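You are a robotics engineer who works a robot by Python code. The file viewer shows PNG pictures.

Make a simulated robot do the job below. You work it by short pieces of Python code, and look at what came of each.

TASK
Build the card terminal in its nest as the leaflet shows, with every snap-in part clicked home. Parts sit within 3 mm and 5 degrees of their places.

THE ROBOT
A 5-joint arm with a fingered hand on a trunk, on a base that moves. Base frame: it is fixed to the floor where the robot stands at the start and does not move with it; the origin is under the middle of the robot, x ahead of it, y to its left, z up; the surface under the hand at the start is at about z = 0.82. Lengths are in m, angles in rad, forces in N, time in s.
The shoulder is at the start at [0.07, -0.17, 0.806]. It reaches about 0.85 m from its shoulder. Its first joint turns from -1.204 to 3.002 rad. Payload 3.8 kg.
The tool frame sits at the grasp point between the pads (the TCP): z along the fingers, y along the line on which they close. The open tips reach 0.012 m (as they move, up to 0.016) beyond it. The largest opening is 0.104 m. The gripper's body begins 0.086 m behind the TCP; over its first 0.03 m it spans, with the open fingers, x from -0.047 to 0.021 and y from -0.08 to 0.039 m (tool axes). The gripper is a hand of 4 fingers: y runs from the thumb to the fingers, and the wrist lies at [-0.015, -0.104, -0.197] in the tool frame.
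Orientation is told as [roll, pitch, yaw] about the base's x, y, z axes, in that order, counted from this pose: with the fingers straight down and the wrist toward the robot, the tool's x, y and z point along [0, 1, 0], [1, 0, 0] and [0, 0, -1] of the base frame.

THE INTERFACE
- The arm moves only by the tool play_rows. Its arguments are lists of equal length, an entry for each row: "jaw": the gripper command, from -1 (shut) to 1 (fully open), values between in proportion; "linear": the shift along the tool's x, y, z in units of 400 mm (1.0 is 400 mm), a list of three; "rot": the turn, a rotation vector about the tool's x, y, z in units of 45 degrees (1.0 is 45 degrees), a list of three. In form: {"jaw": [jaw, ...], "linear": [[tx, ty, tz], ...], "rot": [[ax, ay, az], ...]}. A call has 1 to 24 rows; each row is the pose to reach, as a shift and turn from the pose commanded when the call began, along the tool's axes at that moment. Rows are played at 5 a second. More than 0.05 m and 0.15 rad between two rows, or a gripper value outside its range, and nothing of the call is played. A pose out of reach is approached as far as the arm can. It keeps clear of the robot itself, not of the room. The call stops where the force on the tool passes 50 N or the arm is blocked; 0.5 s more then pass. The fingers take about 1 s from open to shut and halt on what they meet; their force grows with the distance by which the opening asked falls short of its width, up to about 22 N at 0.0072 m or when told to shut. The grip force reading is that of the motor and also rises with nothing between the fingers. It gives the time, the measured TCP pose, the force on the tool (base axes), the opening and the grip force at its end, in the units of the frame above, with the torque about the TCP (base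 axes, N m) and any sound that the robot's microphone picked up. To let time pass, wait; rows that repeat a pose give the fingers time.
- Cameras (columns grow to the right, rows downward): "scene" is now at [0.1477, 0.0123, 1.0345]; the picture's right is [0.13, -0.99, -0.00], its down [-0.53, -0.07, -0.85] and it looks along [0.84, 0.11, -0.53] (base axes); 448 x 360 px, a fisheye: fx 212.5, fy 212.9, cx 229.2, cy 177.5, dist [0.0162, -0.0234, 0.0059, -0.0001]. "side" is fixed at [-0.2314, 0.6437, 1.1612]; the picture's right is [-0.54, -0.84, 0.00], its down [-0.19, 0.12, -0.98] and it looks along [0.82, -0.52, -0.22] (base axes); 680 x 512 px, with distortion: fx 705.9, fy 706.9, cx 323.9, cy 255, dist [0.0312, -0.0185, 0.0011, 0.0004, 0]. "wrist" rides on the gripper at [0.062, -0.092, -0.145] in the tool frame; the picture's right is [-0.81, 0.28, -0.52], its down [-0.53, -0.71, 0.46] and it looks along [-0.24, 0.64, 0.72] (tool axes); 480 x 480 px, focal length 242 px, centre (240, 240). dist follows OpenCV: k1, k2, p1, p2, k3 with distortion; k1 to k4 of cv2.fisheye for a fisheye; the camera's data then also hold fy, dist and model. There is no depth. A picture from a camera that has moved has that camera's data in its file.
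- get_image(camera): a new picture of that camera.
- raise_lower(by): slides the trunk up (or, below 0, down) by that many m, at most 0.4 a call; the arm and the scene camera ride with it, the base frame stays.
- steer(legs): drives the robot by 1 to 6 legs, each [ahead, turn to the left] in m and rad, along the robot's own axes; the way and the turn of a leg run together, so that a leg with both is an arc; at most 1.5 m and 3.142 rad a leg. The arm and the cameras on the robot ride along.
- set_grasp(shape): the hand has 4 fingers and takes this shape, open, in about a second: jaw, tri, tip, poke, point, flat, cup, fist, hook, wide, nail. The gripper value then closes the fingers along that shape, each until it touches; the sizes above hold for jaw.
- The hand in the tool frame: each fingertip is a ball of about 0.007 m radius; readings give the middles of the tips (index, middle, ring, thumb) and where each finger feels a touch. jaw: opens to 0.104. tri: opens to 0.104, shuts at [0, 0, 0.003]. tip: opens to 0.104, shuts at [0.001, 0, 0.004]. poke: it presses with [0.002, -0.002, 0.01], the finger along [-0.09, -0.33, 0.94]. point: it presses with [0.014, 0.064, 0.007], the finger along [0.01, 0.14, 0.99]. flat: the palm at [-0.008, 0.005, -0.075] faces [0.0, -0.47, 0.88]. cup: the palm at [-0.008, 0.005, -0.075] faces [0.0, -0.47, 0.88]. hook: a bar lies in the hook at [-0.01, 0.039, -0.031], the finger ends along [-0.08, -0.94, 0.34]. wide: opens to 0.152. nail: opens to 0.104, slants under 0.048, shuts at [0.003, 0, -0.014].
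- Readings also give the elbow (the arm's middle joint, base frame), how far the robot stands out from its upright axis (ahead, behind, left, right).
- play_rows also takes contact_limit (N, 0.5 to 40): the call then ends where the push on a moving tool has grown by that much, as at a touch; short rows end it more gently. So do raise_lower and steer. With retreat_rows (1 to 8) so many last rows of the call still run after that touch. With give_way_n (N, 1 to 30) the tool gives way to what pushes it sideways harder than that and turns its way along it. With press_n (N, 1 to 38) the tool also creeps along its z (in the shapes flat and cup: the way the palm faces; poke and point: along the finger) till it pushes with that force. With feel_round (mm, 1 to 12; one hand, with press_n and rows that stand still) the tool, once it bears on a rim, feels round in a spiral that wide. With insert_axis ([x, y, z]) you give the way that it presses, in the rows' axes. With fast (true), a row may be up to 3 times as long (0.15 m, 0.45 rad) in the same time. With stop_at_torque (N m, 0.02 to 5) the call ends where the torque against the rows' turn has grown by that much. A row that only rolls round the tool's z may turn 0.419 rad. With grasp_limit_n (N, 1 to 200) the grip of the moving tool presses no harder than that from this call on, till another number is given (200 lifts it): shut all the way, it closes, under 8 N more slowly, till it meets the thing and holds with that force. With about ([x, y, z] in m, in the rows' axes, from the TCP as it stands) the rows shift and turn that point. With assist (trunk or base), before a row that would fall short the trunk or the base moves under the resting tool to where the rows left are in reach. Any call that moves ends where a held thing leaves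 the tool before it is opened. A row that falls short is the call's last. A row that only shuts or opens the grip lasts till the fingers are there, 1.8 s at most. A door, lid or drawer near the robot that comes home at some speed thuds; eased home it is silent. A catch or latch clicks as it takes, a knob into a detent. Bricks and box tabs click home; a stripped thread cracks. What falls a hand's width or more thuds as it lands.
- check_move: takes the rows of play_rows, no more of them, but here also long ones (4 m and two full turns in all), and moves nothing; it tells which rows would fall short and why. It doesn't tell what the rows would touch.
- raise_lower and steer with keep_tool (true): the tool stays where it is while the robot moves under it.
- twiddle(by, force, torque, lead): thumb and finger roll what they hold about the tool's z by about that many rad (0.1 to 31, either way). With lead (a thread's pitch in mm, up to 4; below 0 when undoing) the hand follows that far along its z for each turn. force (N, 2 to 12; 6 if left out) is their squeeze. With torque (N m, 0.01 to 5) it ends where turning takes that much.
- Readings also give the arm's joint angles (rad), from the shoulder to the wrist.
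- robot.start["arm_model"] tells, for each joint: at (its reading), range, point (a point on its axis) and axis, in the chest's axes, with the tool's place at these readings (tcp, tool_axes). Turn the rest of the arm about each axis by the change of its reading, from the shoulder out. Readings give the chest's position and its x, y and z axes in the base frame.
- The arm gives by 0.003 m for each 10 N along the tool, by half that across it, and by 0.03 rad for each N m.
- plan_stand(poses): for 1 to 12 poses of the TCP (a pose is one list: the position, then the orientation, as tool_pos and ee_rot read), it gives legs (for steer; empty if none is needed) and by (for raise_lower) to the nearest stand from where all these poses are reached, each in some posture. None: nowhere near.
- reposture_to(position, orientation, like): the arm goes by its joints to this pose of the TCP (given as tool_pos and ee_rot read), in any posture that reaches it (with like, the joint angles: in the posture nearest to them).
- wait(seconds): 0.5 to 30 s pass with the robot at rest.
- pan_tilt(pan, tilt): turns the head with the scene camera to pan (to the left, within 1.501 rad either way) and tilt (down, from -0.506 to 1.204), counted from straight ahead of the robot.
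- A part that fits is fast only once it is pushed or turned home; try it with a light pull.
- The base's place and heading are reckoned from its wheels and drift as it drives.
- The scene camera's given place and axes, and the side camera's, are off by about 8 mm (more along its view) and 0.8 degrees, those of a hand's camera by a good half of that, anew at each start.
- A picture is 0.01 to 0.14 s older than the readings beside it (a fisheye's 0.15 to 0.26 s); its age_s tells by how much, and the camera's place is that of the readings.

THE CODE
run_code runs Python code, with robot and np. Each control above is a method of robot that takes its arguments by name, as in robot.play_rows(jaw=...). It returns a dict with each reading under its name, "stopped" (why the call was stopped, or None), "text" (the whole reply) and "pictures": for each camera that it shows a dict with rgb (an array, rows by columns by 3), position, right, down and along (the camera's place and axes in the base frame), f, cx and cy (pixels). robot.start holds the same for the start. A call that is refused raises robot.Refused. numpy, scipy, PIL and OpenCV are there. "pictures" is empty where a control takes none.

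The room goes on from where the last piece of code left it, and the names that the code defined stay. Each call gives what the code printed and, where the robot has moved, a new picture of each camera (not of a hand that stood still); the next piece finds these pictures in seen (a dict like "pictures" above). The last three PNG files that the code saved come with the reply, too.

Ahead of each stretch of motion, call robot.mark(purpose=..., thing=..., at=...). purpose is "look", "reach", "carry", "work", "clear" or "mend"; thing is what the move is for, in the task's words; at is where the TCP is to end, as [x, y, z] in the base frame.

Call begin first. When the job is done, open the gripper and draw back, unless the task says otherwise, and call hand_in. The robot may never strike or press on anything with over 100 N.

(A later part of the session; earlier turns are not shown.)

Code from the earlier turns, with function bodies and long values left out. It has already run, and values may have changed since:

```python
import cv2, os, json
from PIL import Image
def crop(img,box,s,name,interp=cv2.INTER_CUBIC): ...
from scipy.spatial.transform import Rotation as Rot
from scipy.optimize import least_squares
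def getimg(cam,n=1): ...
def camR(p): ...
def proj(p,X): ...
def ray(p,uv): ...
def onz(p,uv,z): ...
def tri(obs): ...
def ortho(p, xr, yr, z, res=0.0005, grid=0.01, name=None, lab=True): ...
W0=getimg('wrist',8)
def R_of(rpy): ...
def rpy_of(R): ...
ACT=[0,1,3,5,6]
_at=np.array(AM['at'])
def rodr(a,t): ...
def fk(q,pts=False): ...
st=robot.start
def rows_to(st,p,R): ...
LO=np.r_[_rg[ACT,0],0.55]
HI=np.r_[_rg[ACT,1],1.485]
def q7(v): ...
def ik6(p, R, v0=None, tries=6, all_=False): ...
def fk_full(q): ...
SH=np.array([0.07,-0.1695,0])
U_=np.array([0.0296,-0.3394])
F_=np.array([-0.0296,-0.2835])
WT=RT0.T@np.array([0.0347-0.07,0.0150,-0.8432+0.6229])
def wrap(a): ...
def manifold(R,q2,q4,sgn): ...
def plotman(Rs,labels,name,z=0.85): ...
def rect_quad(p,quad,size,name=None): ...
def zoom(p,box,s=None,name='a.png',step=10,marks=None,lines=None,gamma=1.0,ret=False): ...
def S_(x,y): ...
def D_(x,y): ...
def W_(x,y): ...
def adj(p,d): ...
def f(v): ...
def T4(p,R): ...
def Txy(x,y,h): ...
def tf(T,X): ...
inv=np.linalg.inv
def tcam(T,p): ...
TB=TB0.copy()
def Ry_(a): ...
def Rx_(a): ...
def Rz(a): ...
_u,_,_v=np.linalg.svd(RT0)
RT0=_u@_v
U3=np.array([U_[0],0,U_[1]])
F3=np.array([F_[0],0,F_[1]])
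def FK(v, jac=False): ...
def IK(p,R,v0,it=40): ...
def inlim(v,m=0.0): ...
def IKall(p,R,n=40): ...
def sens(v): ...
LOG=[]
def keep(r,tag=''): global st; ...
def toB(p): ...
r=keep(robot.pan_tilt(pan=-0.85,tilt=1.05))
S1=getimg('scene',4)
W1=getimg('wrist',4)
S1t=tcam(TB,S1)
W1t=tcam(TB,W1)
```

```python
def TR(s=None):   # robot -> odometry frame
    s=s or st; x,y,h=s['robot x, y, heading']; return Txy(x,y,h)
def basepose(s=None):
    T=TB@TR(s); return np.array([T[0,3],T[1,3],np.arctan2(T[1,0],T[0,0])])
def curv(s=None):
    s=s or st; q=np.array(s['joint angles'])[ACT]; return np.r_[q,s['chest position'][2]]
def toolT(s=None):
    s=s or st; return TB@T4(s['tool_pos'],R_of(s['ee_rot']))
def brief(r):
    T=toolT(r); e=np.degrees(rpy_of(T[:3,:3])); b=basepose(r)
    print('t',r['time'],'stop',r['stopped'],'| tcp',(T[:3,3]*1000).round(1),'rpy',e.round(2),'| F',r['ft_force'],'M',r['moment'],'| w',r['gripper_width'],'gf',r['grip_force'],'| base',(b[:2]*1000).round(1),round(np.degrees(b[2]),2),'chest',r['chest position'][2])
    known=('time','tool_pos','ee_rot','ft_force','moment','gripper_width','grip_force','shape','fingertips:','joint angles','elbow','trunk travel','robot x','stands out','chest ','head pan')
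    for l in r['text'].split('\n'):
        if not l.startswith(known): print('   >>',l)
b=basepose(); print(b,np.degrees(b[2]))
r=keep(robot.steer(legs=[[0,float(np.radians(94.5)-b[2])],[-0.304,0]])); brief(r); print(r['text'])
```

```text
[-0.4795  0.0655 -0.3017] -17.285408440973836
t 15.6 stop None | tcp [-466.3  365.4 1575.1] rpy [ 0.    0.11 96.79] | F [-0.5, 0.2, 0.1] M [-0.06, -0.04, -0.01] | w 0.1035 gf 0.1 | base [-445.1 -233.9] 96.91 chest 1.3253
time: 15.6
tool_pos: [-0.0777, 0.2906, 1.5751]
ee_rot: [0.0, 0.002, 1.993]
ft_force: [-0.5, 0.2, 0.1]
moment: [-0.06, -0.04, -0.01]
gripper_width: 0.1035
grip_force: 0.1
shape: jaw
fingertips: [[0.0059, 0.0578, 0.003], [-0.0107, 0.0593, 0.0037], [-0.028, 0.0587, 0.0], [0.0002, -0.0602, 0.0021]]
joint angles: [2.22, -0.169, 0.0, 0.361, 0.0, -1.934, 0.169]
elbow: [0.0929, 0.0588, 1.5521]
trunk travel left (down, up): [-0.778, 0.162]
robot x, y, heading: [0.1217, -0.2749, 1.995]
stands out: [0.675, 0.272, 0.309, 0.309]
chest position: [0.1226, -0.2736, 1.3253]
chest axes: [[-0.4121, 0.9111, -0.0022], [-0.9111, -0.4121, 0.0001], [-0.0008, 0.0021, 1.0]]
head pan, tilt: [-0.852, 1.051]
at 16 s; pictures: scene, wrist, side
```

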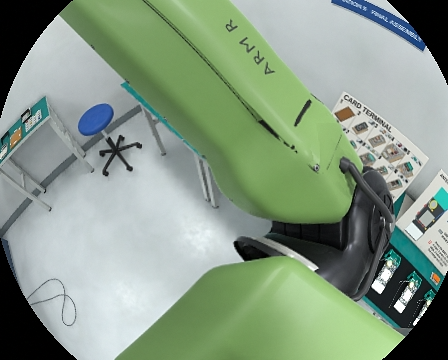

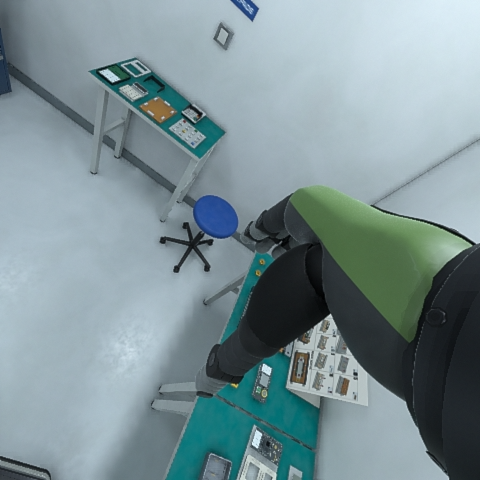

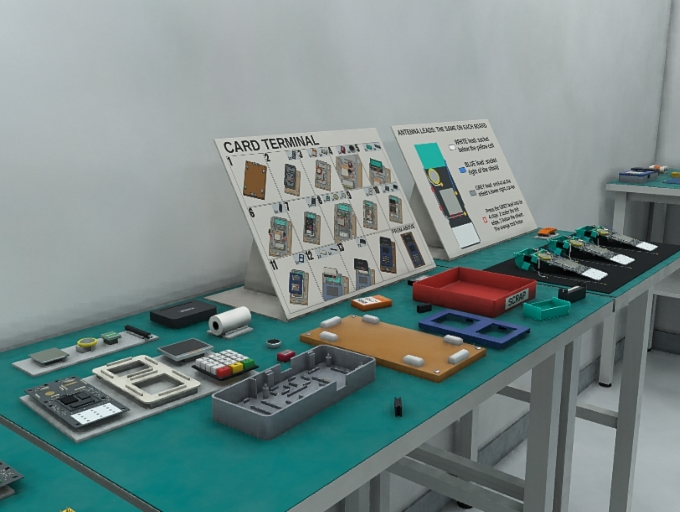

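```python
W2=getimg('wrist',2); W2t=tcam(TB,W2)
ortho(W2t,(-0.4,0.42),(0.1,1.2),0.815,0.001,0.05,'a.png')
def solve(p,yaw,v0=None,R=None,s=None):
    # bench-frame TCP pose -> (joints,chest)
    Ti=inv(TB@TR(s)); Rb=R_of([0,0,np.radians(yaw)]) if R is None else R
    pr=tf(Ti,p); Rr=Ti[:3,:3]@Rb
    return IK(pr,Rr,curv() if v0 is None else v0)
VS=np.array([-1.0,1.8,1.45,0.55,1.15,1.24])
v=solve([-0.016,0.198,0.835],182,VS); print(v,sens(v))
def poseB(v,s=None):
    p,R,_=FK(v); return TR(s)@T4(p,R)
vh=v.copy(); vh[5]=curv()[5]; Th=poseB(vh); print(Th[:3,3],rpy_of(Th[:3,:3]))
l,rr=rows_to(st,Th[:3,3],Th[:3,:3]); print(robot.check_move(jaw=[1],linear=[l],rot=[rr])['text'])
v0=curv()
for a in np.linspace(0,1,11):
    vv=v0+(vh-v0)*a; p,R,(S,E,W)=FK(vv); T=TB@TR(); print(round(a,1),tf(T,p),tf(T,W),tf(T,E))
```

```text
[-1.1181  2.0387  1.2241  1.0834  0.7058  1.1981] dq/dxy 4.0 dq/dyaw 0.7 dh/dx -1.10 dh/dy 0.47 dh/dyaw -0.02
[0.402  0.2656 0.9622] [ 0.    -0.    -2.803]
would fall short: row 1 (row 1: joint 4 at its end (1 is at the shoulder); short by 0.771 m and 1.466 rad; another posture of the arm reaches the last pose; with assist the robot looks for a place from which the rows are in reach)
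fingertips at the last pose, as now bent (base frame): [[0.351, 0.24, 0.959], [0.344, 0.256, 0.958], [0.339, 0.272, 0.962], [0.459, 0.285, 0.96]]
0.0 [-0.466   0.3639  1.5761] [-0.4386  0.2618  1.7731] [-0.3718  0.0959  1.5511]
0.1 [-0.3525  0.5101  1.4449] [-0.3187  0.394   1.6329] [-0.3055  0.1689  1.4586]
0.2 [-0.1982  0.5817  1.2821] [-0.1949  0.4502  1.463 ] [-0.2339  0.1919  1.3489]
0.3 [-0.0229  0.5668  1.1377] [-0.0746  0.4297  1.3066] [-0.1607  0.164   1.25  ]
0.4 [0.141  0.4908 1.0573] [0.0332 0.3547 1.1982] [-0.0907  0.0983  1.1857]
0.5 [0.2587 0.4047 1.0531] [0.1191 0.261  1.1525] [-0.0299  0.0186  1.169 ]
0.6 [0.306  0.3531 1.0931] [0.1755 0.1846 1.1607] [ 0.016  -0.0487  1.198 ]
0.7 [0.279  0.3435 1.1219] [0.1983 0.1486 1.1959] [ 0.0427 -0.0824  1.2567]
0.8 [0.1956 0.3418 1.0998] [0.1877 0.1558 1.2237] [ 0.0479 -0.0729  1.3205]
0.9 [0.0869 0.3005 1.0318] [0.1484 0.1887 1.2154] [ 0.0319 -0.0254  1.3632]
1.0 [-0.016   0.198   0.9622] [0.0878 0.2166 1.1594] [-0.0026  0.0419  1.3656]
at 16 s; pictures: scene, wrist, side, a.png
```

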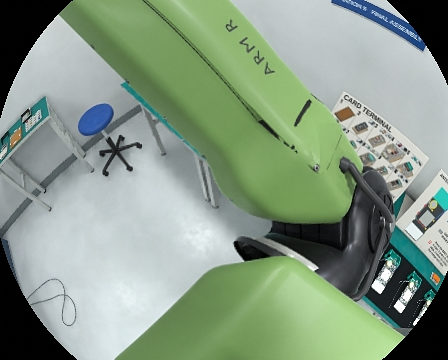

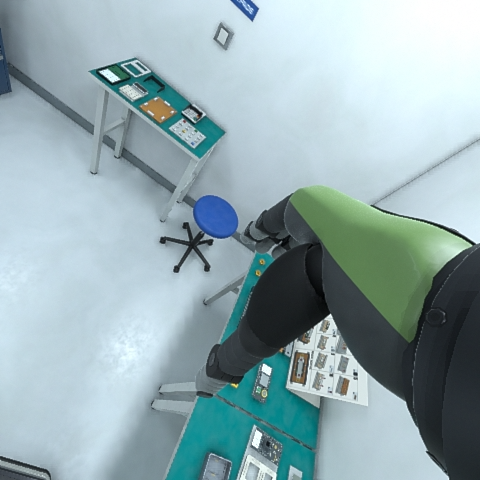

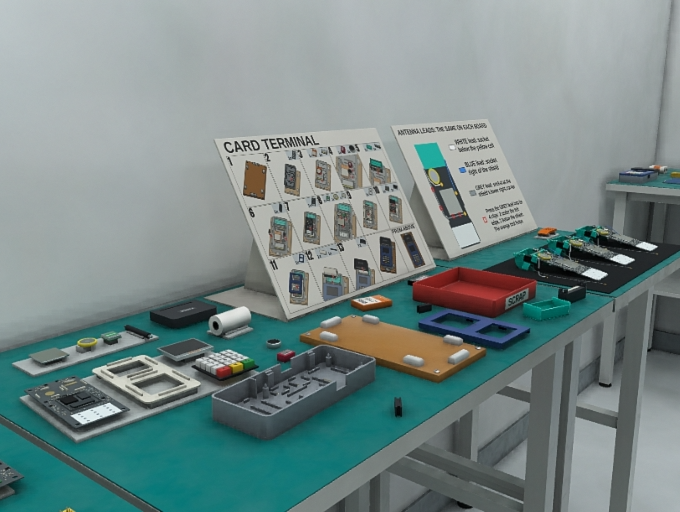

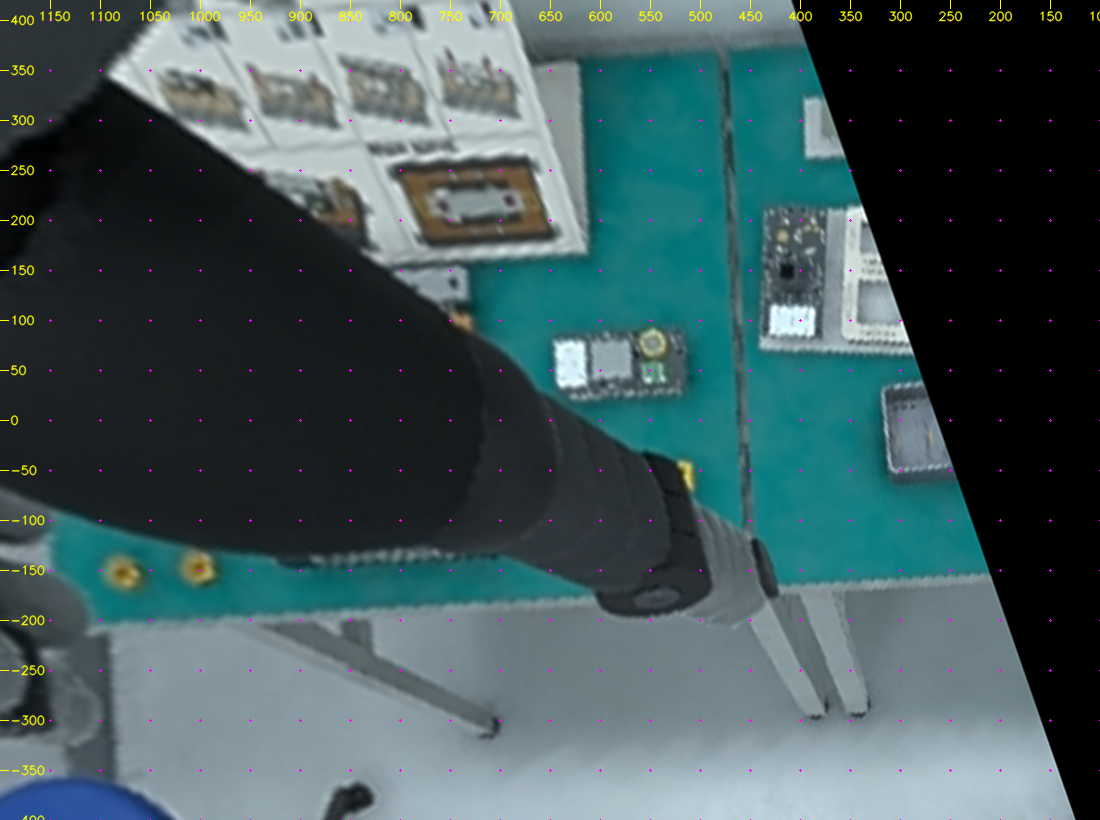

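```python
def setbase(x,y,hdeg):
    global TB
    TB=Txy(x,y,np.radians(hdeg))@inv(TR())
setbase(-0.463,-0.230,93.8)
v=solve([-0.016,0.198,0.835],182,VS); print(v,sens(v))
vh=v.copy(); vh[5]=curv()[5]; Th=poseB(vh)
robot.mark(purpose='reach',thing='lower housing',at=toB([-0.016,0.198,0.835]).tolist())
try:
    r=keep(robot.reposture_to(position=Th[:3,3].tolist(),orientation=rpy_of(Th[:3,:3]).tolist(),like=q7(vh).tolist())); brief(r); print(curv(),vh)
except robot.Refused as e: print('refused',e)
```

```text
[-1.0967  2.095   1.186   1.153   0.7165  1.1743] dq/dxy 4.2 dq/dyaw 0.7 dh/dx -1.31 dh/dy 0.50 dh/dyaw -0.02
t 23.9 stop None | tcp [-16.  197.8 984.4] rpy [   0.06    0.06 -178.13] | F [-1.1, -0.7, 0.2] M [-0.02, 0.02, 0.02] | w 0.1039 gf 0.1 | base [-463. -230.] 93.8 chest 1.3246
[-1.094   2.098   1.192   1.147   0.723   1.3246] [-1.0967  2.095   1.186   1.153   0.7165  1.3253]
at 24 s; pictures: scene, wrist, side
```

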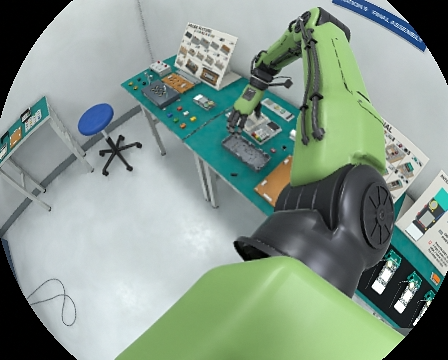

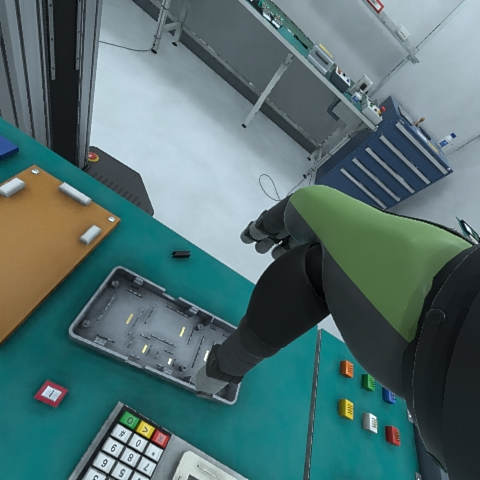

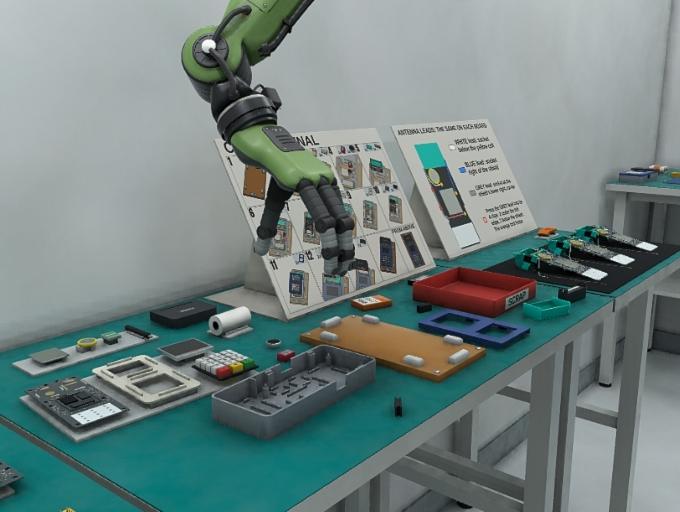

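```python
VIEWS={}
STAND=[1]
def snap(name,n=6,side=True):
    p=getimg('wrist',n); p['st']={k:v for k,v in st.items() if k!='pictures'}; p['TB']=TB.copy(); p['stand']=STAND[0]
    if side: p['side']=getimg('side',3)
    VIEWS[name]=p; return p
def nomX(p,s):
    return inv(T4(s['tool_pos'],R_of(s['ee_rot'])))@T4(p['position'],camR(p))
p=snap('h1')
for pp,s_ in [(W0,robot.start),(W1,LOG[2][1]),(W2,LOG[3][1]),(p,st)]:
    X=nomX(pp,s_); print(X[:3,3]*1000,np.degrees(Rot.from_matrix(X[:3,:3]).as_rotvec()))
pt=tcam(TB,p)
ortho(pt,(-0.14,0.16),(-0.03,0.34),0.817,0.00025,0.02,'a.png')
zoom(p,(50,240,260,420),7,'b.png')
zoom(p['side'],(170,130,400,330),6,'c.png')
```

```text
[  63.6471  -91.1239 -143.7818] [-33.439   48.3492 142.5724]
[  64.2456  -90.8257 -144.983 ] [-33.4964  48.4881 142.4788]
[  59.8274  -90.2749 -144.2197] [-33.3275  48.1649 142.373 ]
[  62.3172  -91.7786 -147.4461] [-33.545   48.1733 142.4811]
at 24 s; pictures: a.png, b.png, c.png
```

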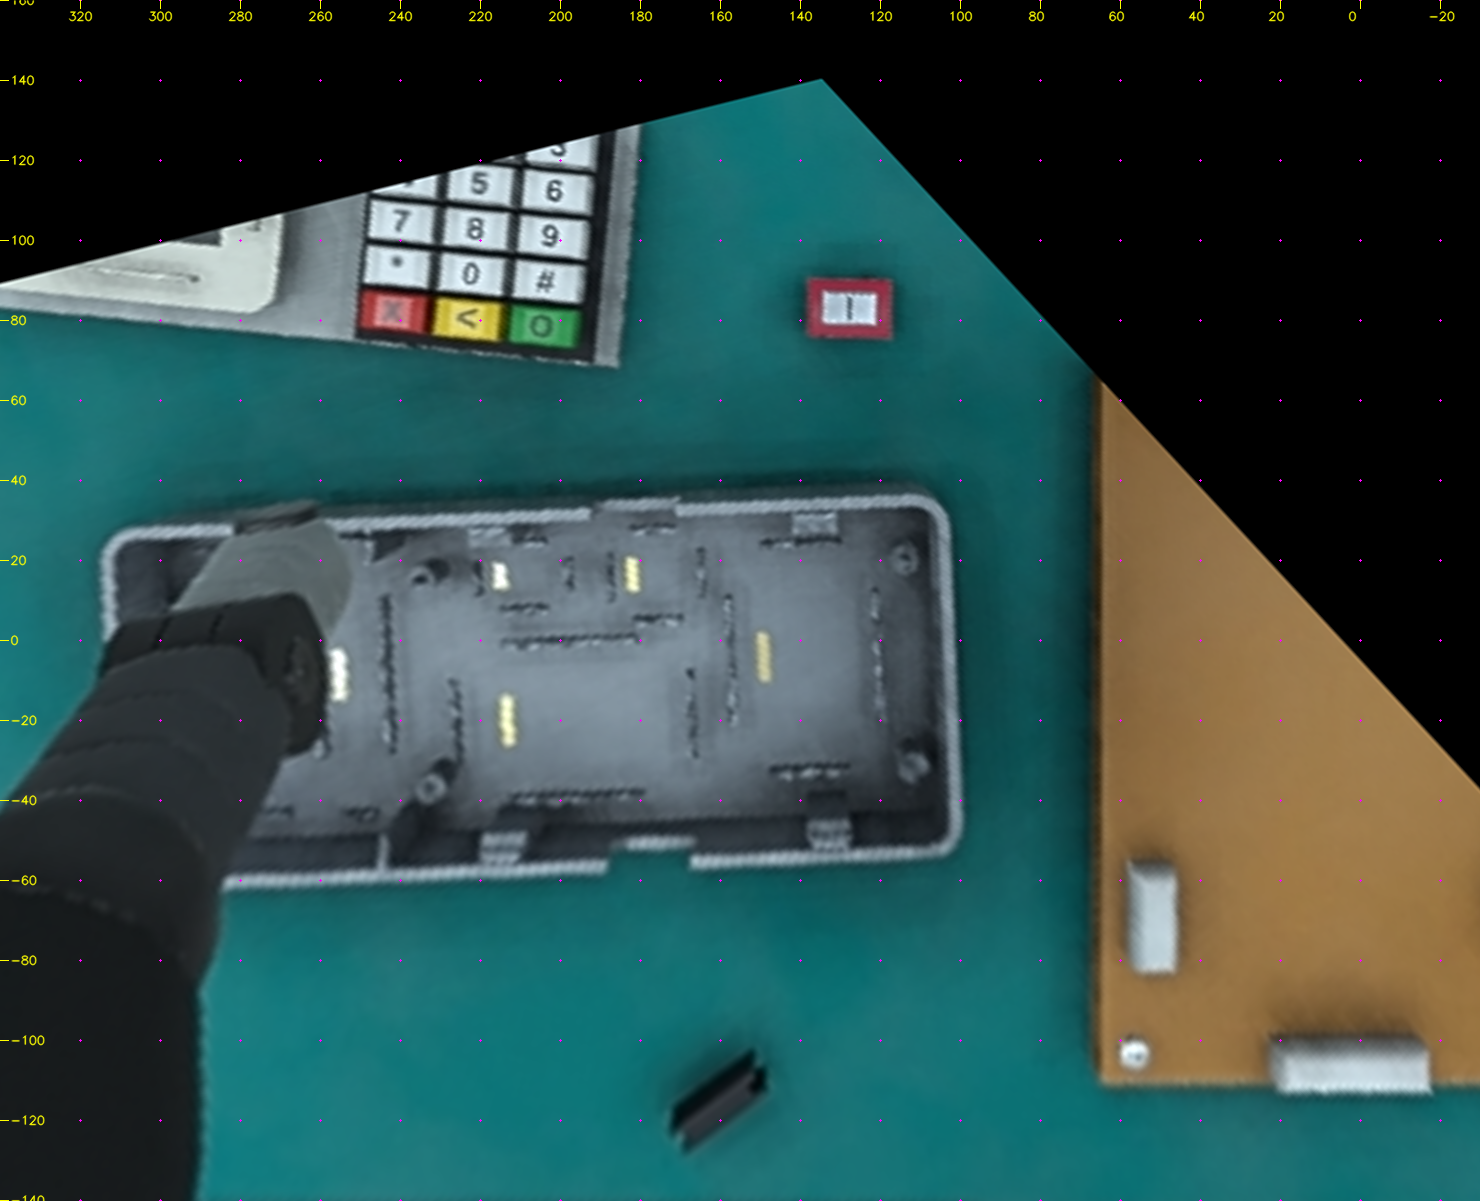

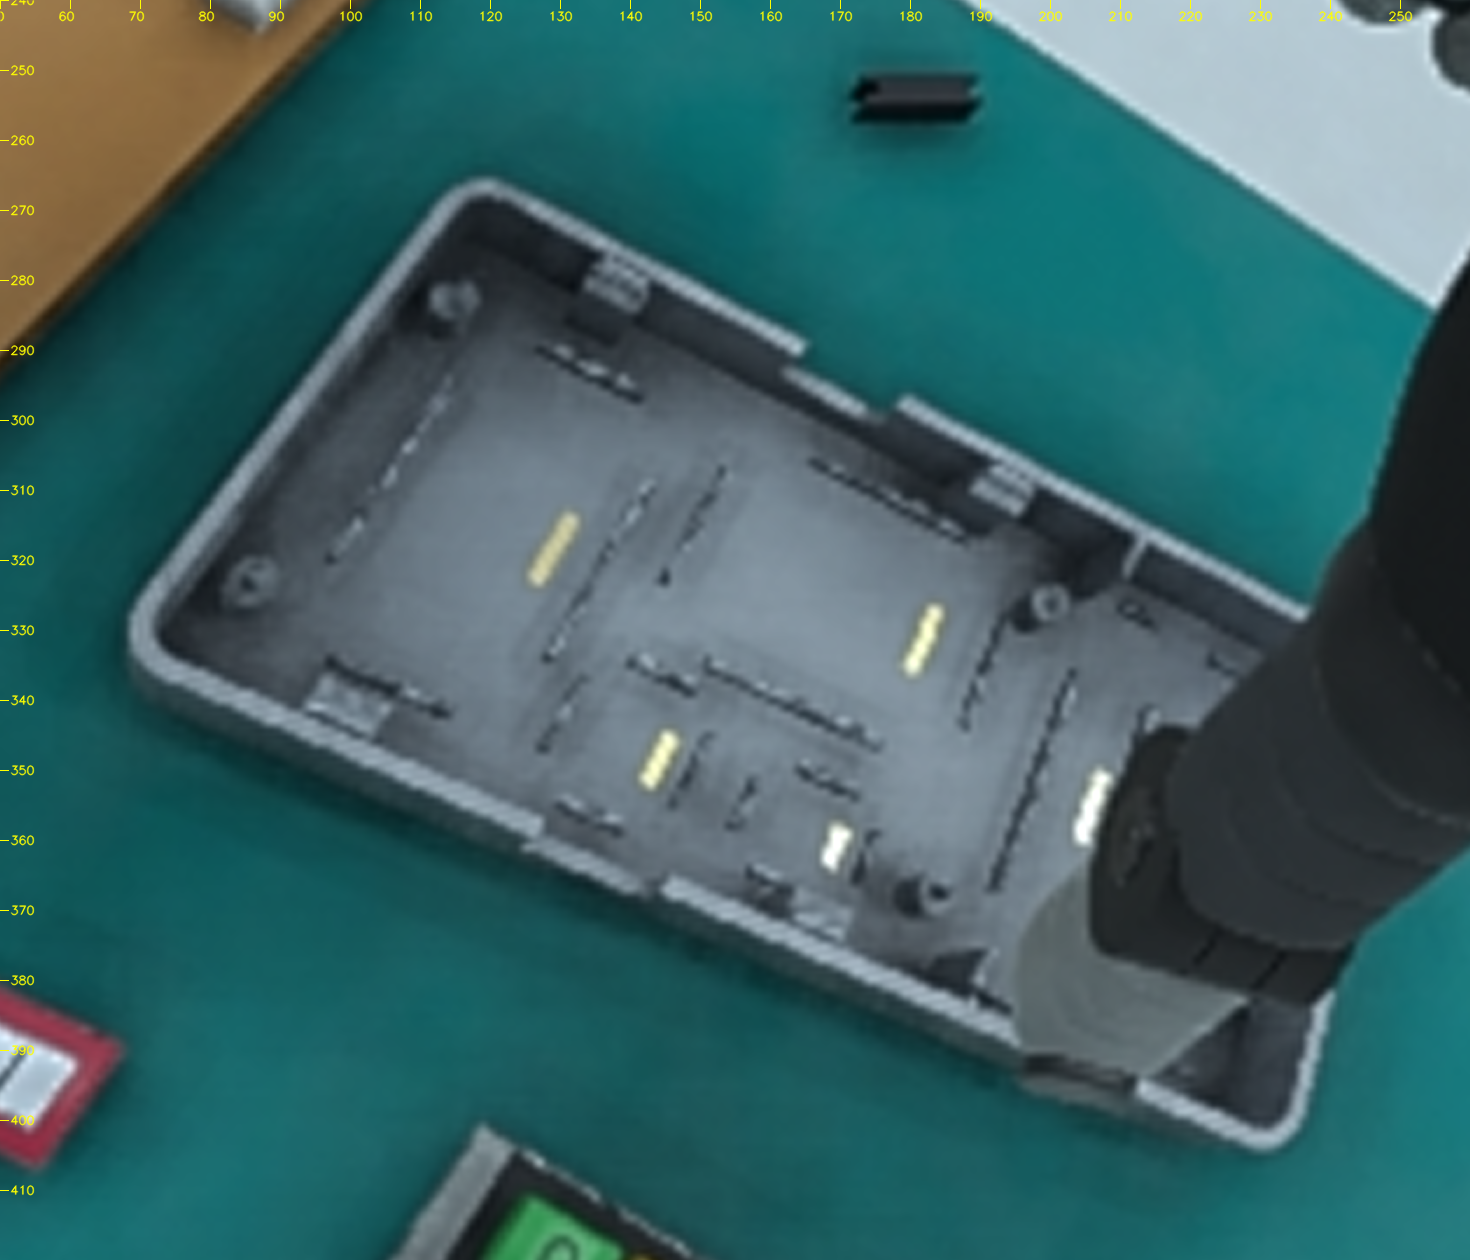

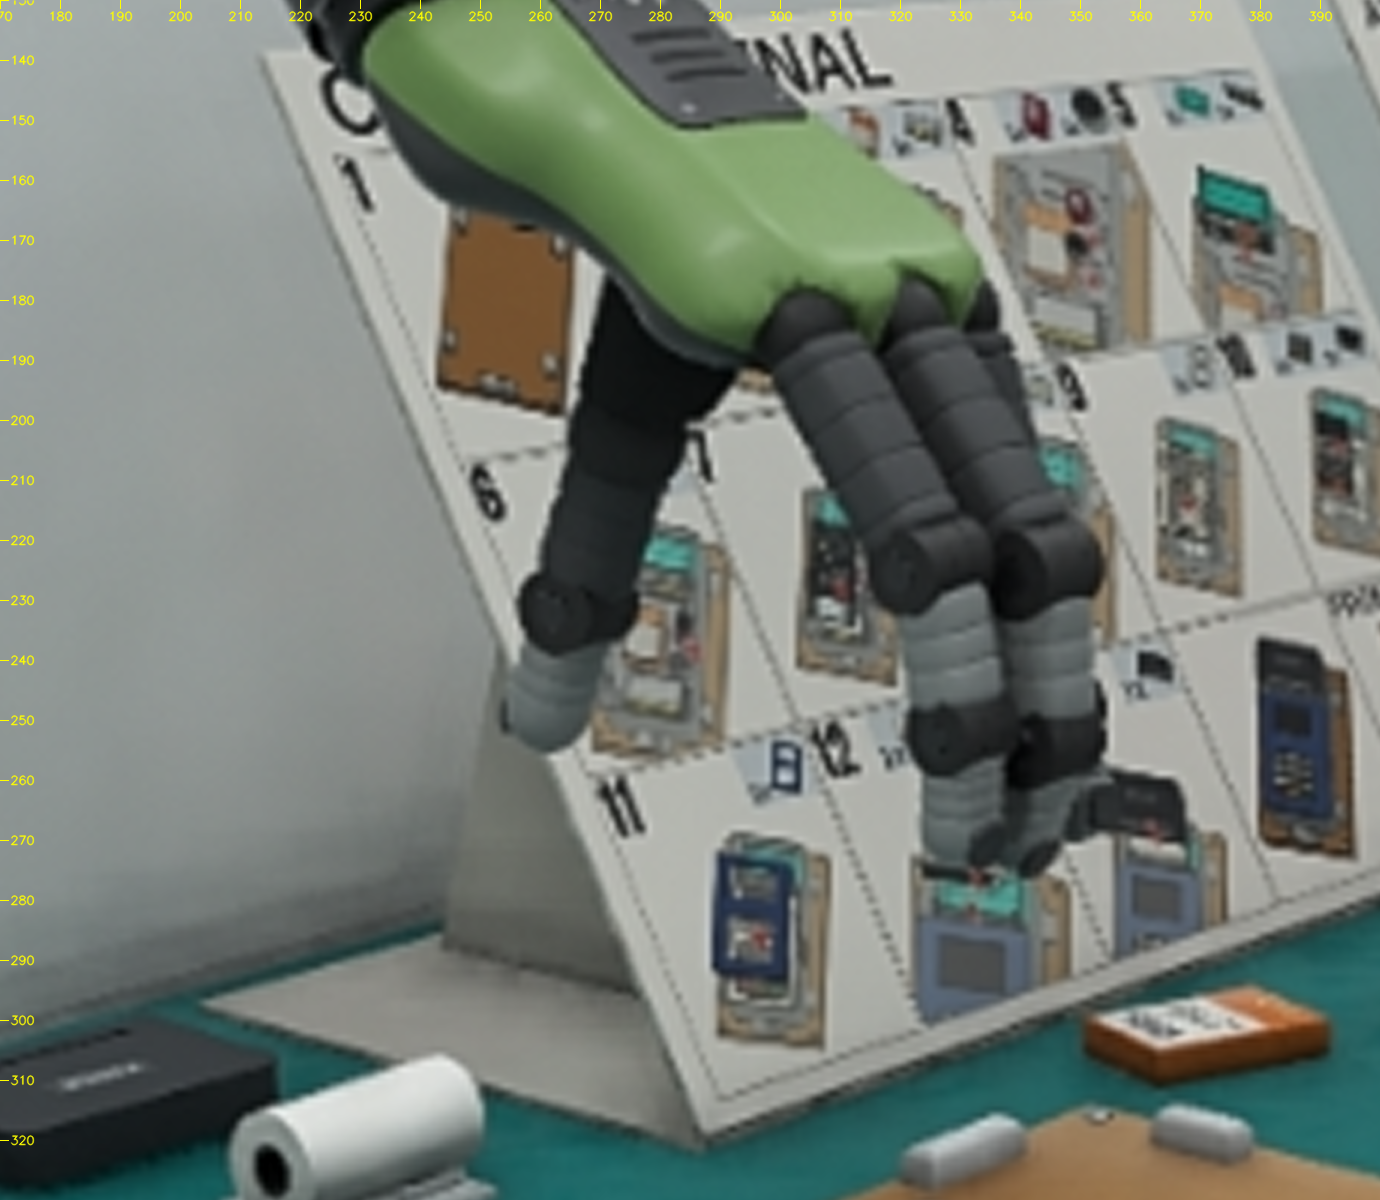

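```python
from scipy.ndimage import map_coordinates, gaussian_filter
XN=T4([0.0622,-0.0915,-0.1450],Rot.from_rotvec(np.radians([-33.45,48.29,142.48])).as_matrix())
PRM={'Xt0':0,'Xt1':0,'Xt2':0,'Xr0':0,'Xr1':0,'Xr2':0,'f':242.2,'zt':0.815}
def dT(P,k): return T4([P.get(k+'t%d'%i,0) for i in range(3)],Rot.from_rotvec([P.get(k+'r%d'%i,0) for i in range(3)]).as_matrix())
def Xc(P=None):
    P=P or PRM; D=dT(P,'X'); return T4(XN[:3,3]+D[:3,3],D[:3,:3]@XN[:3,:3])
STB={1:TB.copy()}
def standT(n,P=None):
    P=P or PRM; k='S%d'%n; return Txy(P.get(k+'x',0),P.get(k+'y',0),P.get(k+'h',0))@STB[n]
def vtool(name,P=None):
    P=P or PRM; p=VIEWS[name]; s=p['st']; T=standT(p['stand'],P)@T4(s['tool_pos'],R_of(s['ee_rot'])); D=dT(P,name+'.')
    return T4(T[:3,3]+D[:3,3],D[:3,:3]@T[:3,:3])
def vcam(name,P=None):
    P=P or PRM; T=vtool(name,P)@Xc(P); p=VIEWS[name]
    return {'rgb':p['rgb'],'position':T[:3,3],'right':T[:3,0],'down':T[:3,1],'along':T[:3,2],'f':P['f'],'cx':239.5,'cy':239.5,'T':T}
def pj(T,X,f):
    c=(X-T[:3,3])@T[:3,:3]; z=np.maximum(c[:,2:],1e-3); return c[:,:2]/z*f+239.5
def toolcam(img):
    T=Xc(); return {'rgb':img,'position':T[:3,3],'right':T[:3,0],'down':T[:3,1],'along':T[:3,2],'f':PRM['f'],'cx':239.5,'cy':239.5,'T':T}
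def sphere_outline(cam,c,r):
    d=np.array(c)-cam['position']; L=np.linalg.norm(d); d/=L; a=np.cross(d,[0.3,0.2,1]); a/=np.linalg.norm(a); b=np.cross(d,a); t=np.linspace(0,2*np.pi,33)[:,None]
    return proj(cam,np.array(c)+r*(a*np.cos(t)+b*np.sin(t)))
tc=toolcam(VIEWS['h1']['rgb'])
zoom(tc,(170,170,400,420),5,'a.png',lines=[sphere_outline(tc,c,0.007) for c in st['fingertips']],marks=proj(tc,[[0,0,0]]),gamma=0.7)
```

```text
at 24 s; pictures: a.png
```

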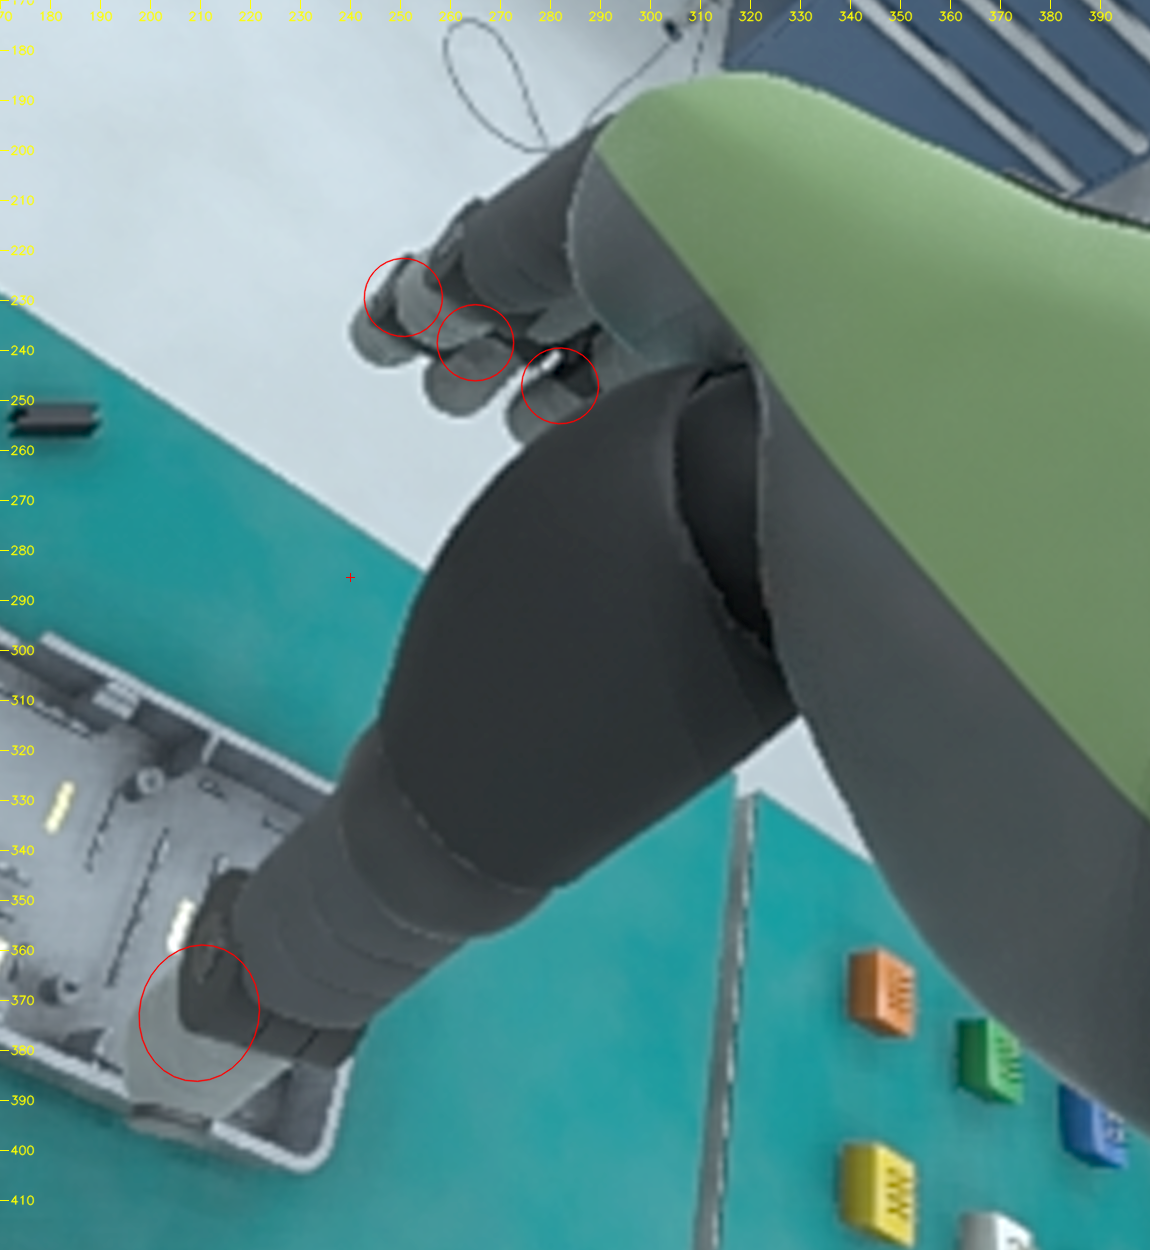

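```python
LUM=np.array([1,1,1.])/3
def seg(a,b,n=None,ds=0.002,m=0.0):
    a=np.array(a,float); b=np.array(b,float); t=np.linspace(m,1-m,n)[:,None]; d=(b-a)/np.linalg.norm(b-a)
    return a+(b-a)*t,np.tile(d,(n,1))
def rect_edges(L,W,z,sides='FLNR',n=(12,12),m=0.12,c=(0,0)):
    # x length L, y width W; CCW from above. F:+x  L:+y  N:-x  R:-y
    x,y=L/2,W/2; E={'F':((x,-y),(x,y),n[1]),'L':((x,y),(-x,y),n[0]),'N':((-x,y),(-x,-y),n[1]),'R':((-x,-y),(x,-y),n[0])}
    o=[seg((E[s][0][0]+c[0],E[s][0][1]+c[1],z),(E[s][1][0]+c[0],E[s][1][1]+c[1],z),E[s][2],m=m) for s in sides]
    return np.vstack([a for a,b in o]),np.vstack([b for a,b in o])
def circ_edges(r,z,n=16,a0=0,a1=360,c=(0,0)):
    t=np.radians(np.linspace(a0,a1,n,endpoint=False)); return np.c_[c[0]+r*np.cos(t),c[1]+r*np.sin(t),np.full(n,z)],np.c_[-np.sin(t),np.cos(t),0*t]
def objT(P,k): return T4([P[k+'x'],P[k+'y'],P.get(k+'z',0)],Rz(P[k+'a'])@Ry_(P.get(k+'p',0))@Rx_(P.get(k+'r',0)))
def place(T,e): return tf(T,e[0]),e[1]@T[:3,:3].T
def cat(*es): return np.vstack([e[0] for e in es]),np.vstack([e[1] for e in es])
def handmask(p):
    if 'mask' in p: return p['mask']
    m=np.zeros((480,480),np.uint8); tc=toolcam(None); ft=np.array(p['st']['fingertips'])
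    cv2.fillPoly(m,[np.array([(283,215),(288,192),(305,182),(330,182),(400,211),(480,228),(480,480),(417,480),(405,402),(350,362),(328,315),(300,260)])],1)
    def caps(a,b,r0,r1):
        for t in np.linspace(0,1,14): cv2.fillPoly(m,[sphere_outline(tc,np.array(a)*(1-t)+np.array(b)*t,r0*(1-t)+r1*t).round().astype(np.int32)],1)
    th=ft[3]; base=np.array([0,-0.026,-0.07]); kn=th+[0,-0.001-0.10*(th[1]+0.06),-0.02]
    caps(base,kn,0.018,0.0115); caps(kn,th,0.0115,0.009)
    for i,x in enumerate([0.012,-0.011,-0.034]):
        b=np.array([x,0.035,-0.085]); k=(b+ft[i])/2+[0,0.012+0.15*(0.059-ft[i][1]),0]
        caps(b,k,0.012,0.011); caps(k,ft[i],0.011,0.0085)
    p['mask']=m; return m
def measure(p,T,e,mode,rng=3.0,thr=4,f=None,usemask=True):
    f=f or PRM['f']; X,D=e; uv=pj(T,X,f); t=pj(T,X+D*1e-4,f)-uv; t/=np.linalg.norm(t,axis=1,keepdims=True)+1e-12
    n=np.c_[-t[:,1],t[:,0]]     # outward for CCW-from-above
    if 'fl' not in p: p['fl']=[gaussian_filter(p['rgb'][...,c].astype(np.float32),0.5) for c in range(3)]
    s=np.arange(-rng-2,rng+2.01,0.25); acc=0
    for o in (-1,0,1):
        q=uv[:,None]+n[:,None]*s[None,:,None]+o*t[:,None]*0.8
        acc=acc+np.stack([map_coordinates(ch,[q[...,1],q[...,0]],order=3,prefilter=False,mode='nearest') for ch in p['fl']],-1)/3
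    if isinstance(mode,str) and mode in('ridge','valley'):
        L=acc@LUM; sc=np.zeros_like(L); sc[:,7:-7]=np.minimum(L[:,7:-7]-L[:,:-14],L[:,7:-7]-L[:,14:])*0.3+0.7*(L[:,7:-7]-(L[:,:-14]+L[:,14:])/2)
        if mode=='valley': sc[:,7:-7]=-(L[:,7:-7]-(L[:,:-14]+L[:,14:])/2)
    else:
        g=np.zeros_like(acc); g[:,3:-3]=acc[:,:-6]-acc[:,6:]
        sc=np.linalg.norm(g,axis=-1)/1.73 if isinstance(mode,str) else g@np.array(mode,float)
    w=sc*np.exp(-0.5*(s/(rng*1.2))**2); w[:,np.abs(s)>rng]=-1e9
    i=w.argmax(1); ar=np.arange(len(i))
    for _ in range(4): i=np.clip(i+(sc[ar,np.minimum(i+1,len(s)-1)]>sc[ar,i])-1*(sc[ar,i-1]>sc[ar,i]),1,len(s)-2)
    a,b,c=sc[ar,i-1],sc[ar,i],sc[ar,i+1]; d=s[i]+0.25*np.clip(0.5*(a-c)/np.minimum(a-2*b+c,-1e-6),-1,1)
    ok=(b>thr)&(np.abs(d)<rng)&(uv>3).all(1)&(uv<476).all(1)
    tg=uv+n*d[:,None]
    if usemask:
        ii=np.clip(tg.round().astype(int),0,479); ok&=handmask(p)[ii[:,1],ii[:,0]]==0
    return tg,n,ok
FEAT={}   # name -> (fn(P)->edges, mode, thr)
def camT(vn,P,fn): return Xc(P) if FEAT[fn][3:]==('tool',) else vtool(vn,P)@Xc(P)
def fit(obs,free,prior=None,rngs=(5,3,2),extra=None,verbose=True,sig=0.35):
    # obs: list of (view,feature)
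    prior=prior or {}; P=dict(PRM)
    for k in free: P.setdefault(k,0.0)
    for rng in rngs:
        M=[]
        for vn,fn in obs:
            F=FEAT[fn]; tg,n,ok=measure(VIEWS[vn],camT(vn,P,fn),F[0](P),F[1],rng,F[2],P['f']); M.append((vn,fn,tg[ok],n[ok],ok))
        def res(x,split=False):
            Q=dict(P); Q.update(zip(free,x)); cT={}; cE={}; r=[]
            for vn,fn,tg,n,ok in M:
                kk=(vn,FEAT[fn][3:])
                if kk not in cT: cT[kk]=camT(vn,Q,fn)
                if fn not in cE: cE[fn]=FEAT[fn][0](Q)[0]
                r.append(((pj(cT[kk],cE[fn][ok],Q['f'])-tg)*n).sum(1))
            if split: return r
            r=np.concatenate(r)/sig; r=np.sign(r)*np.sqrt(2*np.log1p(r*r/2))*0.6
            pr=[(Q[k]-m)/s_ for k,(m,s_) in prior.items()]
            return np.r_[r,pr,extra(Q) if extra else []]
        s=least_squares(res,[P[k] for k in free],x_scale=[100 if k=='f' else 1 for k in free],diff_step=None,max_nfev=25)
        P.update(zip(free,s.x))
    PRM.update({k:P[k] for k in free})
    sd=np.sqrt(np.diag(np.linalg.pinv(s.jac.T@s.jac)))
    if verbose:
        print(' | '.join('%s:%s n%d/%d rms%.2f'%(m[0],m[1],len(r),len(m[4]),np.sqrt(np.mean(r**2)) if len(r) else 0) for m,r in zip(M,res(s.x,True))))
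        def sh(k,v): return np.degrees(v) if (k[-1] in 'ahpr' or k[-2:] in('r0','r1','r2')) else (v if k=='f' else v*1000)
        print('  '.join('%s=%.2f(%.2f)'%(k,sh(k,P[k]),sh(k,e)) for k,e in zip(free,sd) if verbose==2 or '.' not in k))
    return M
def show(vn,fns,box=None,name='a.png',s=None,gamma=0.8,M=None,extra=None):
    p=VIEWS[vn]; pts=[pj(camT(vn,PRM,fn),FEAT[fn][0](PRM)[0],PRM['f']) for fn in fns]; A=np.vstack(pts)
    if box is None: box=np.clip(np.r_[A.min(0)-15,A.max(0)+15],0,480).astype(int)
    x0,y0,x1,y1=box; s=s or min(1300/(x1-x0),1000/(y1-y0),12)
    o=zoom(p,box,s,None,20,gamma=gamma,ret=True,lines=extra); hm=handmask(p)
    for q in A:
        c=(q-[x0,y0])*s; ii=np.clip(q.round().astype(int),0,479)
        cv2.circle(o,(int(c[0]*16),int(c[1]*16)),24,(255,0,0) if hm[ii[1],ii[0]]==0 else (0,0,255),-1,cv2.LINE_AA,4)
    Image.fromarray(o).save(name)
def pose_prior(vn,st_=0.0006,sr=0.0012): return {**{vn+'.t%d'%i:(0,st_) for i in range(3)},**{vn+'.r%d'%i:(0,sr) for i in range(3)}}
def tipres(Q,obs):
    return np.concatenate([(pj(Xc(Q),np.array([c]),Q['f'])[0]-uv)/sg for c,uv,sg in obs])
ft=np.array([[0.0059,0.0578,0.003],[-0.0107,0.0593,0.0037],[-0.028,0.0587,0.0],[0.0002,-0.0602,0.0021]]); print(st['fingertips'])
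ft=np.array(st['fingertips'])
TIPOBS=[(ft[0],(247.6,235.6),0.8),(ft[1],(262.2,245.7),0.8),(ft[2],(279,254.8),1.0),(ft[3],(207,381.5),1.5)]
XK=['Xt0','Xt1','Xt2','Xr0','Xr1','Xr2']; XPRI={k:(0,0.0035 if 't' in k else 0.006) for k in XK}
s=least_squares(lambda x:np.r_[tipres({**PRM,**dict(zip(XK,x))},TIPOBS),x/np.array([0.0035]*3+[0.006]*3)],np.zeros(6)); print(s.x,s.fun); PRM.update(zip(XK,s.x))
o=VIEWS['h1']['rgb'].copy(); o[handmask(VIEWS['h1'])>0,0]+=60; Image.fromarray(o).save('b.png')
ortho(vcam('h1'),(-0.08,0.06),(0.08,0.32),0.846,0.0002,0.01,'a.png');
```

```text
[[0.0059, 0.0578, 0.003], [-0.0107, 0.0593, 0.0037], [-0.028, 0.0587, 0.0], [0.0002, -0.0602, 0.0021]]
[ 0.0017  0.0037 -0.0042 -0.0044 -0.0009 -0.0009] [ 0.3501  0.9663  0.0746 -0.5857  0.107  -1.0246 -0.4887  0.0999  0.4797  1.0441 -1.196  -0.7344 -0.1441 -0.1503]
at 24 s; pictures: b.png, a.png
```

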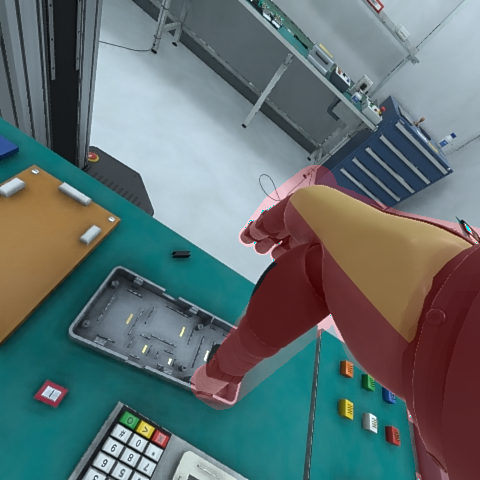

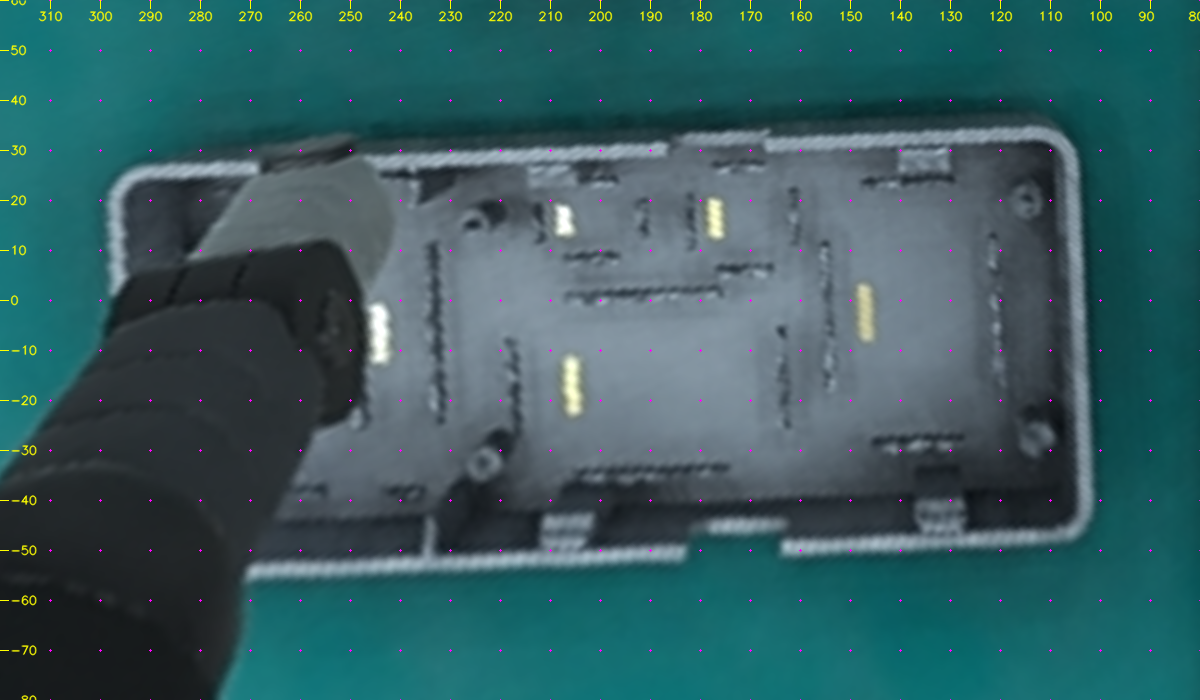

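```python
def handmask(p):
    if 'mask' in p: return p['mask']
    m=np.zeros((480,480),np.uint8); tc=toolcam(None); ft=np.array(p['st']['fingertips'])
    cv2.fillPoly(m,[np.array([(281,215),(286,192),(305,182),(330,182),(400,211),(480,228),(480,480),(417,480),(405,402),(350,362),(328,315),(300,260)])],1)
    def caps(a,b,r0,r1):
        for t in np.linspace(0,1,14): cv2.fillPoly(m,[sphere_outline(tc,np.array(a)*(1-t)+np.array(b)*t,r0*(1-t)+r1*t).round().astype(np.int32)],1)
    th=ft[3]; base=np.array([0.002,-0.024,-0.07]); kn=th+[0,0.006-0.22*(th[1]+0.06),-0.02]
    caps(base,kn,0.016,0.0105); caps(kn,th,0.0105,0.0085)
    for i,x in enumerate([0.012,-0.011,-0.034]):
        b=np.array([x,0.035,-0.085]); k=(b+ft[i])/2+[0,0.012+0.15*(0.059-ft[i][1]),0]
        caps(b,k,0.012,0.011); caps(k,ft[i],0.011,0.0085)
    p['mask']=m; return m
VIEWS['h1'].pop('mask')
r=keep(robot.raise_lower(by=-0.085)); brief(r)
p=snap('h2')
PRM.update({'H0x':-0.011,'H0y':0.200,'H0a':np.radians(92.1),'HL':0.1935,'HW':0.0815,'HH':0.031})
def rim(P,z):
    L,W=P['HL']/2,P['HW']/2
    return cat(seg((L,-W+0.009,z),(L,W-0.009,z),16),seg((-L,W-0.009,z),(-L,-W+0.009,z),16),
      seg((L-0.009,W,z),(0.040,W,z),12),seg((0.030,W,z),(0.016,W,z),4),seg((-0.002,W,z),(-0.012,W,z),3),seg((-0.04,W,z),(-0.058,W,z),4),seg((-0.076,W,z),(-L+0.009,W,z),4),
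      seg((0.040,-W,z),(L-0.009,-W,z),12),seg((0.016,-W,z),(0.030,-W,z),4),seg((-0.012,-W,z),(-0.002,-W,z),3),seg((-0.058,-W,z),(-0.04,-W,z),4),seg((-L+0.009,-W,z),(-0.076,-W,z),4))
FEAT['rim0']=(lambda P:place(objT(P,'H0'),rim(P,P['zt']+P['HH'])),'ridge',15)
fit([('h1','rim0'),('h2','rim0')],['H0x','H0y','H0a','HL','HW','HH'])
show('h2',['rim0'],(20,180,300,440))
ortho(vcam('h2'),(-0.08,0.06),(0.08,0.32),0.818,0.00016,0.01,'b.png');
```

```text
t 25.4 stop None | tcp [-15.8 197.4 901.4] rpy [   0.06    0.06 -178.18] | F [-0.8, 0.8, 0.1] M [0.02, 0.01, 0.0] | w 0.1039 gf 0.1 | base [-463. -230.] 93.8 chest 1.24
h1:rim0 n60/86 rms0.48 | h2:rim0 n64/86 rms0.17
H0x=-8.95(0.43)  H0y=197.36(0.39)  H0a=92.53(0.06)  HL=185.83(1.11)  HW=78.69(0.41)  HH=37.09(1.18)
at 25 s; pictures: scene, wrist, side, a.png, b.png
```

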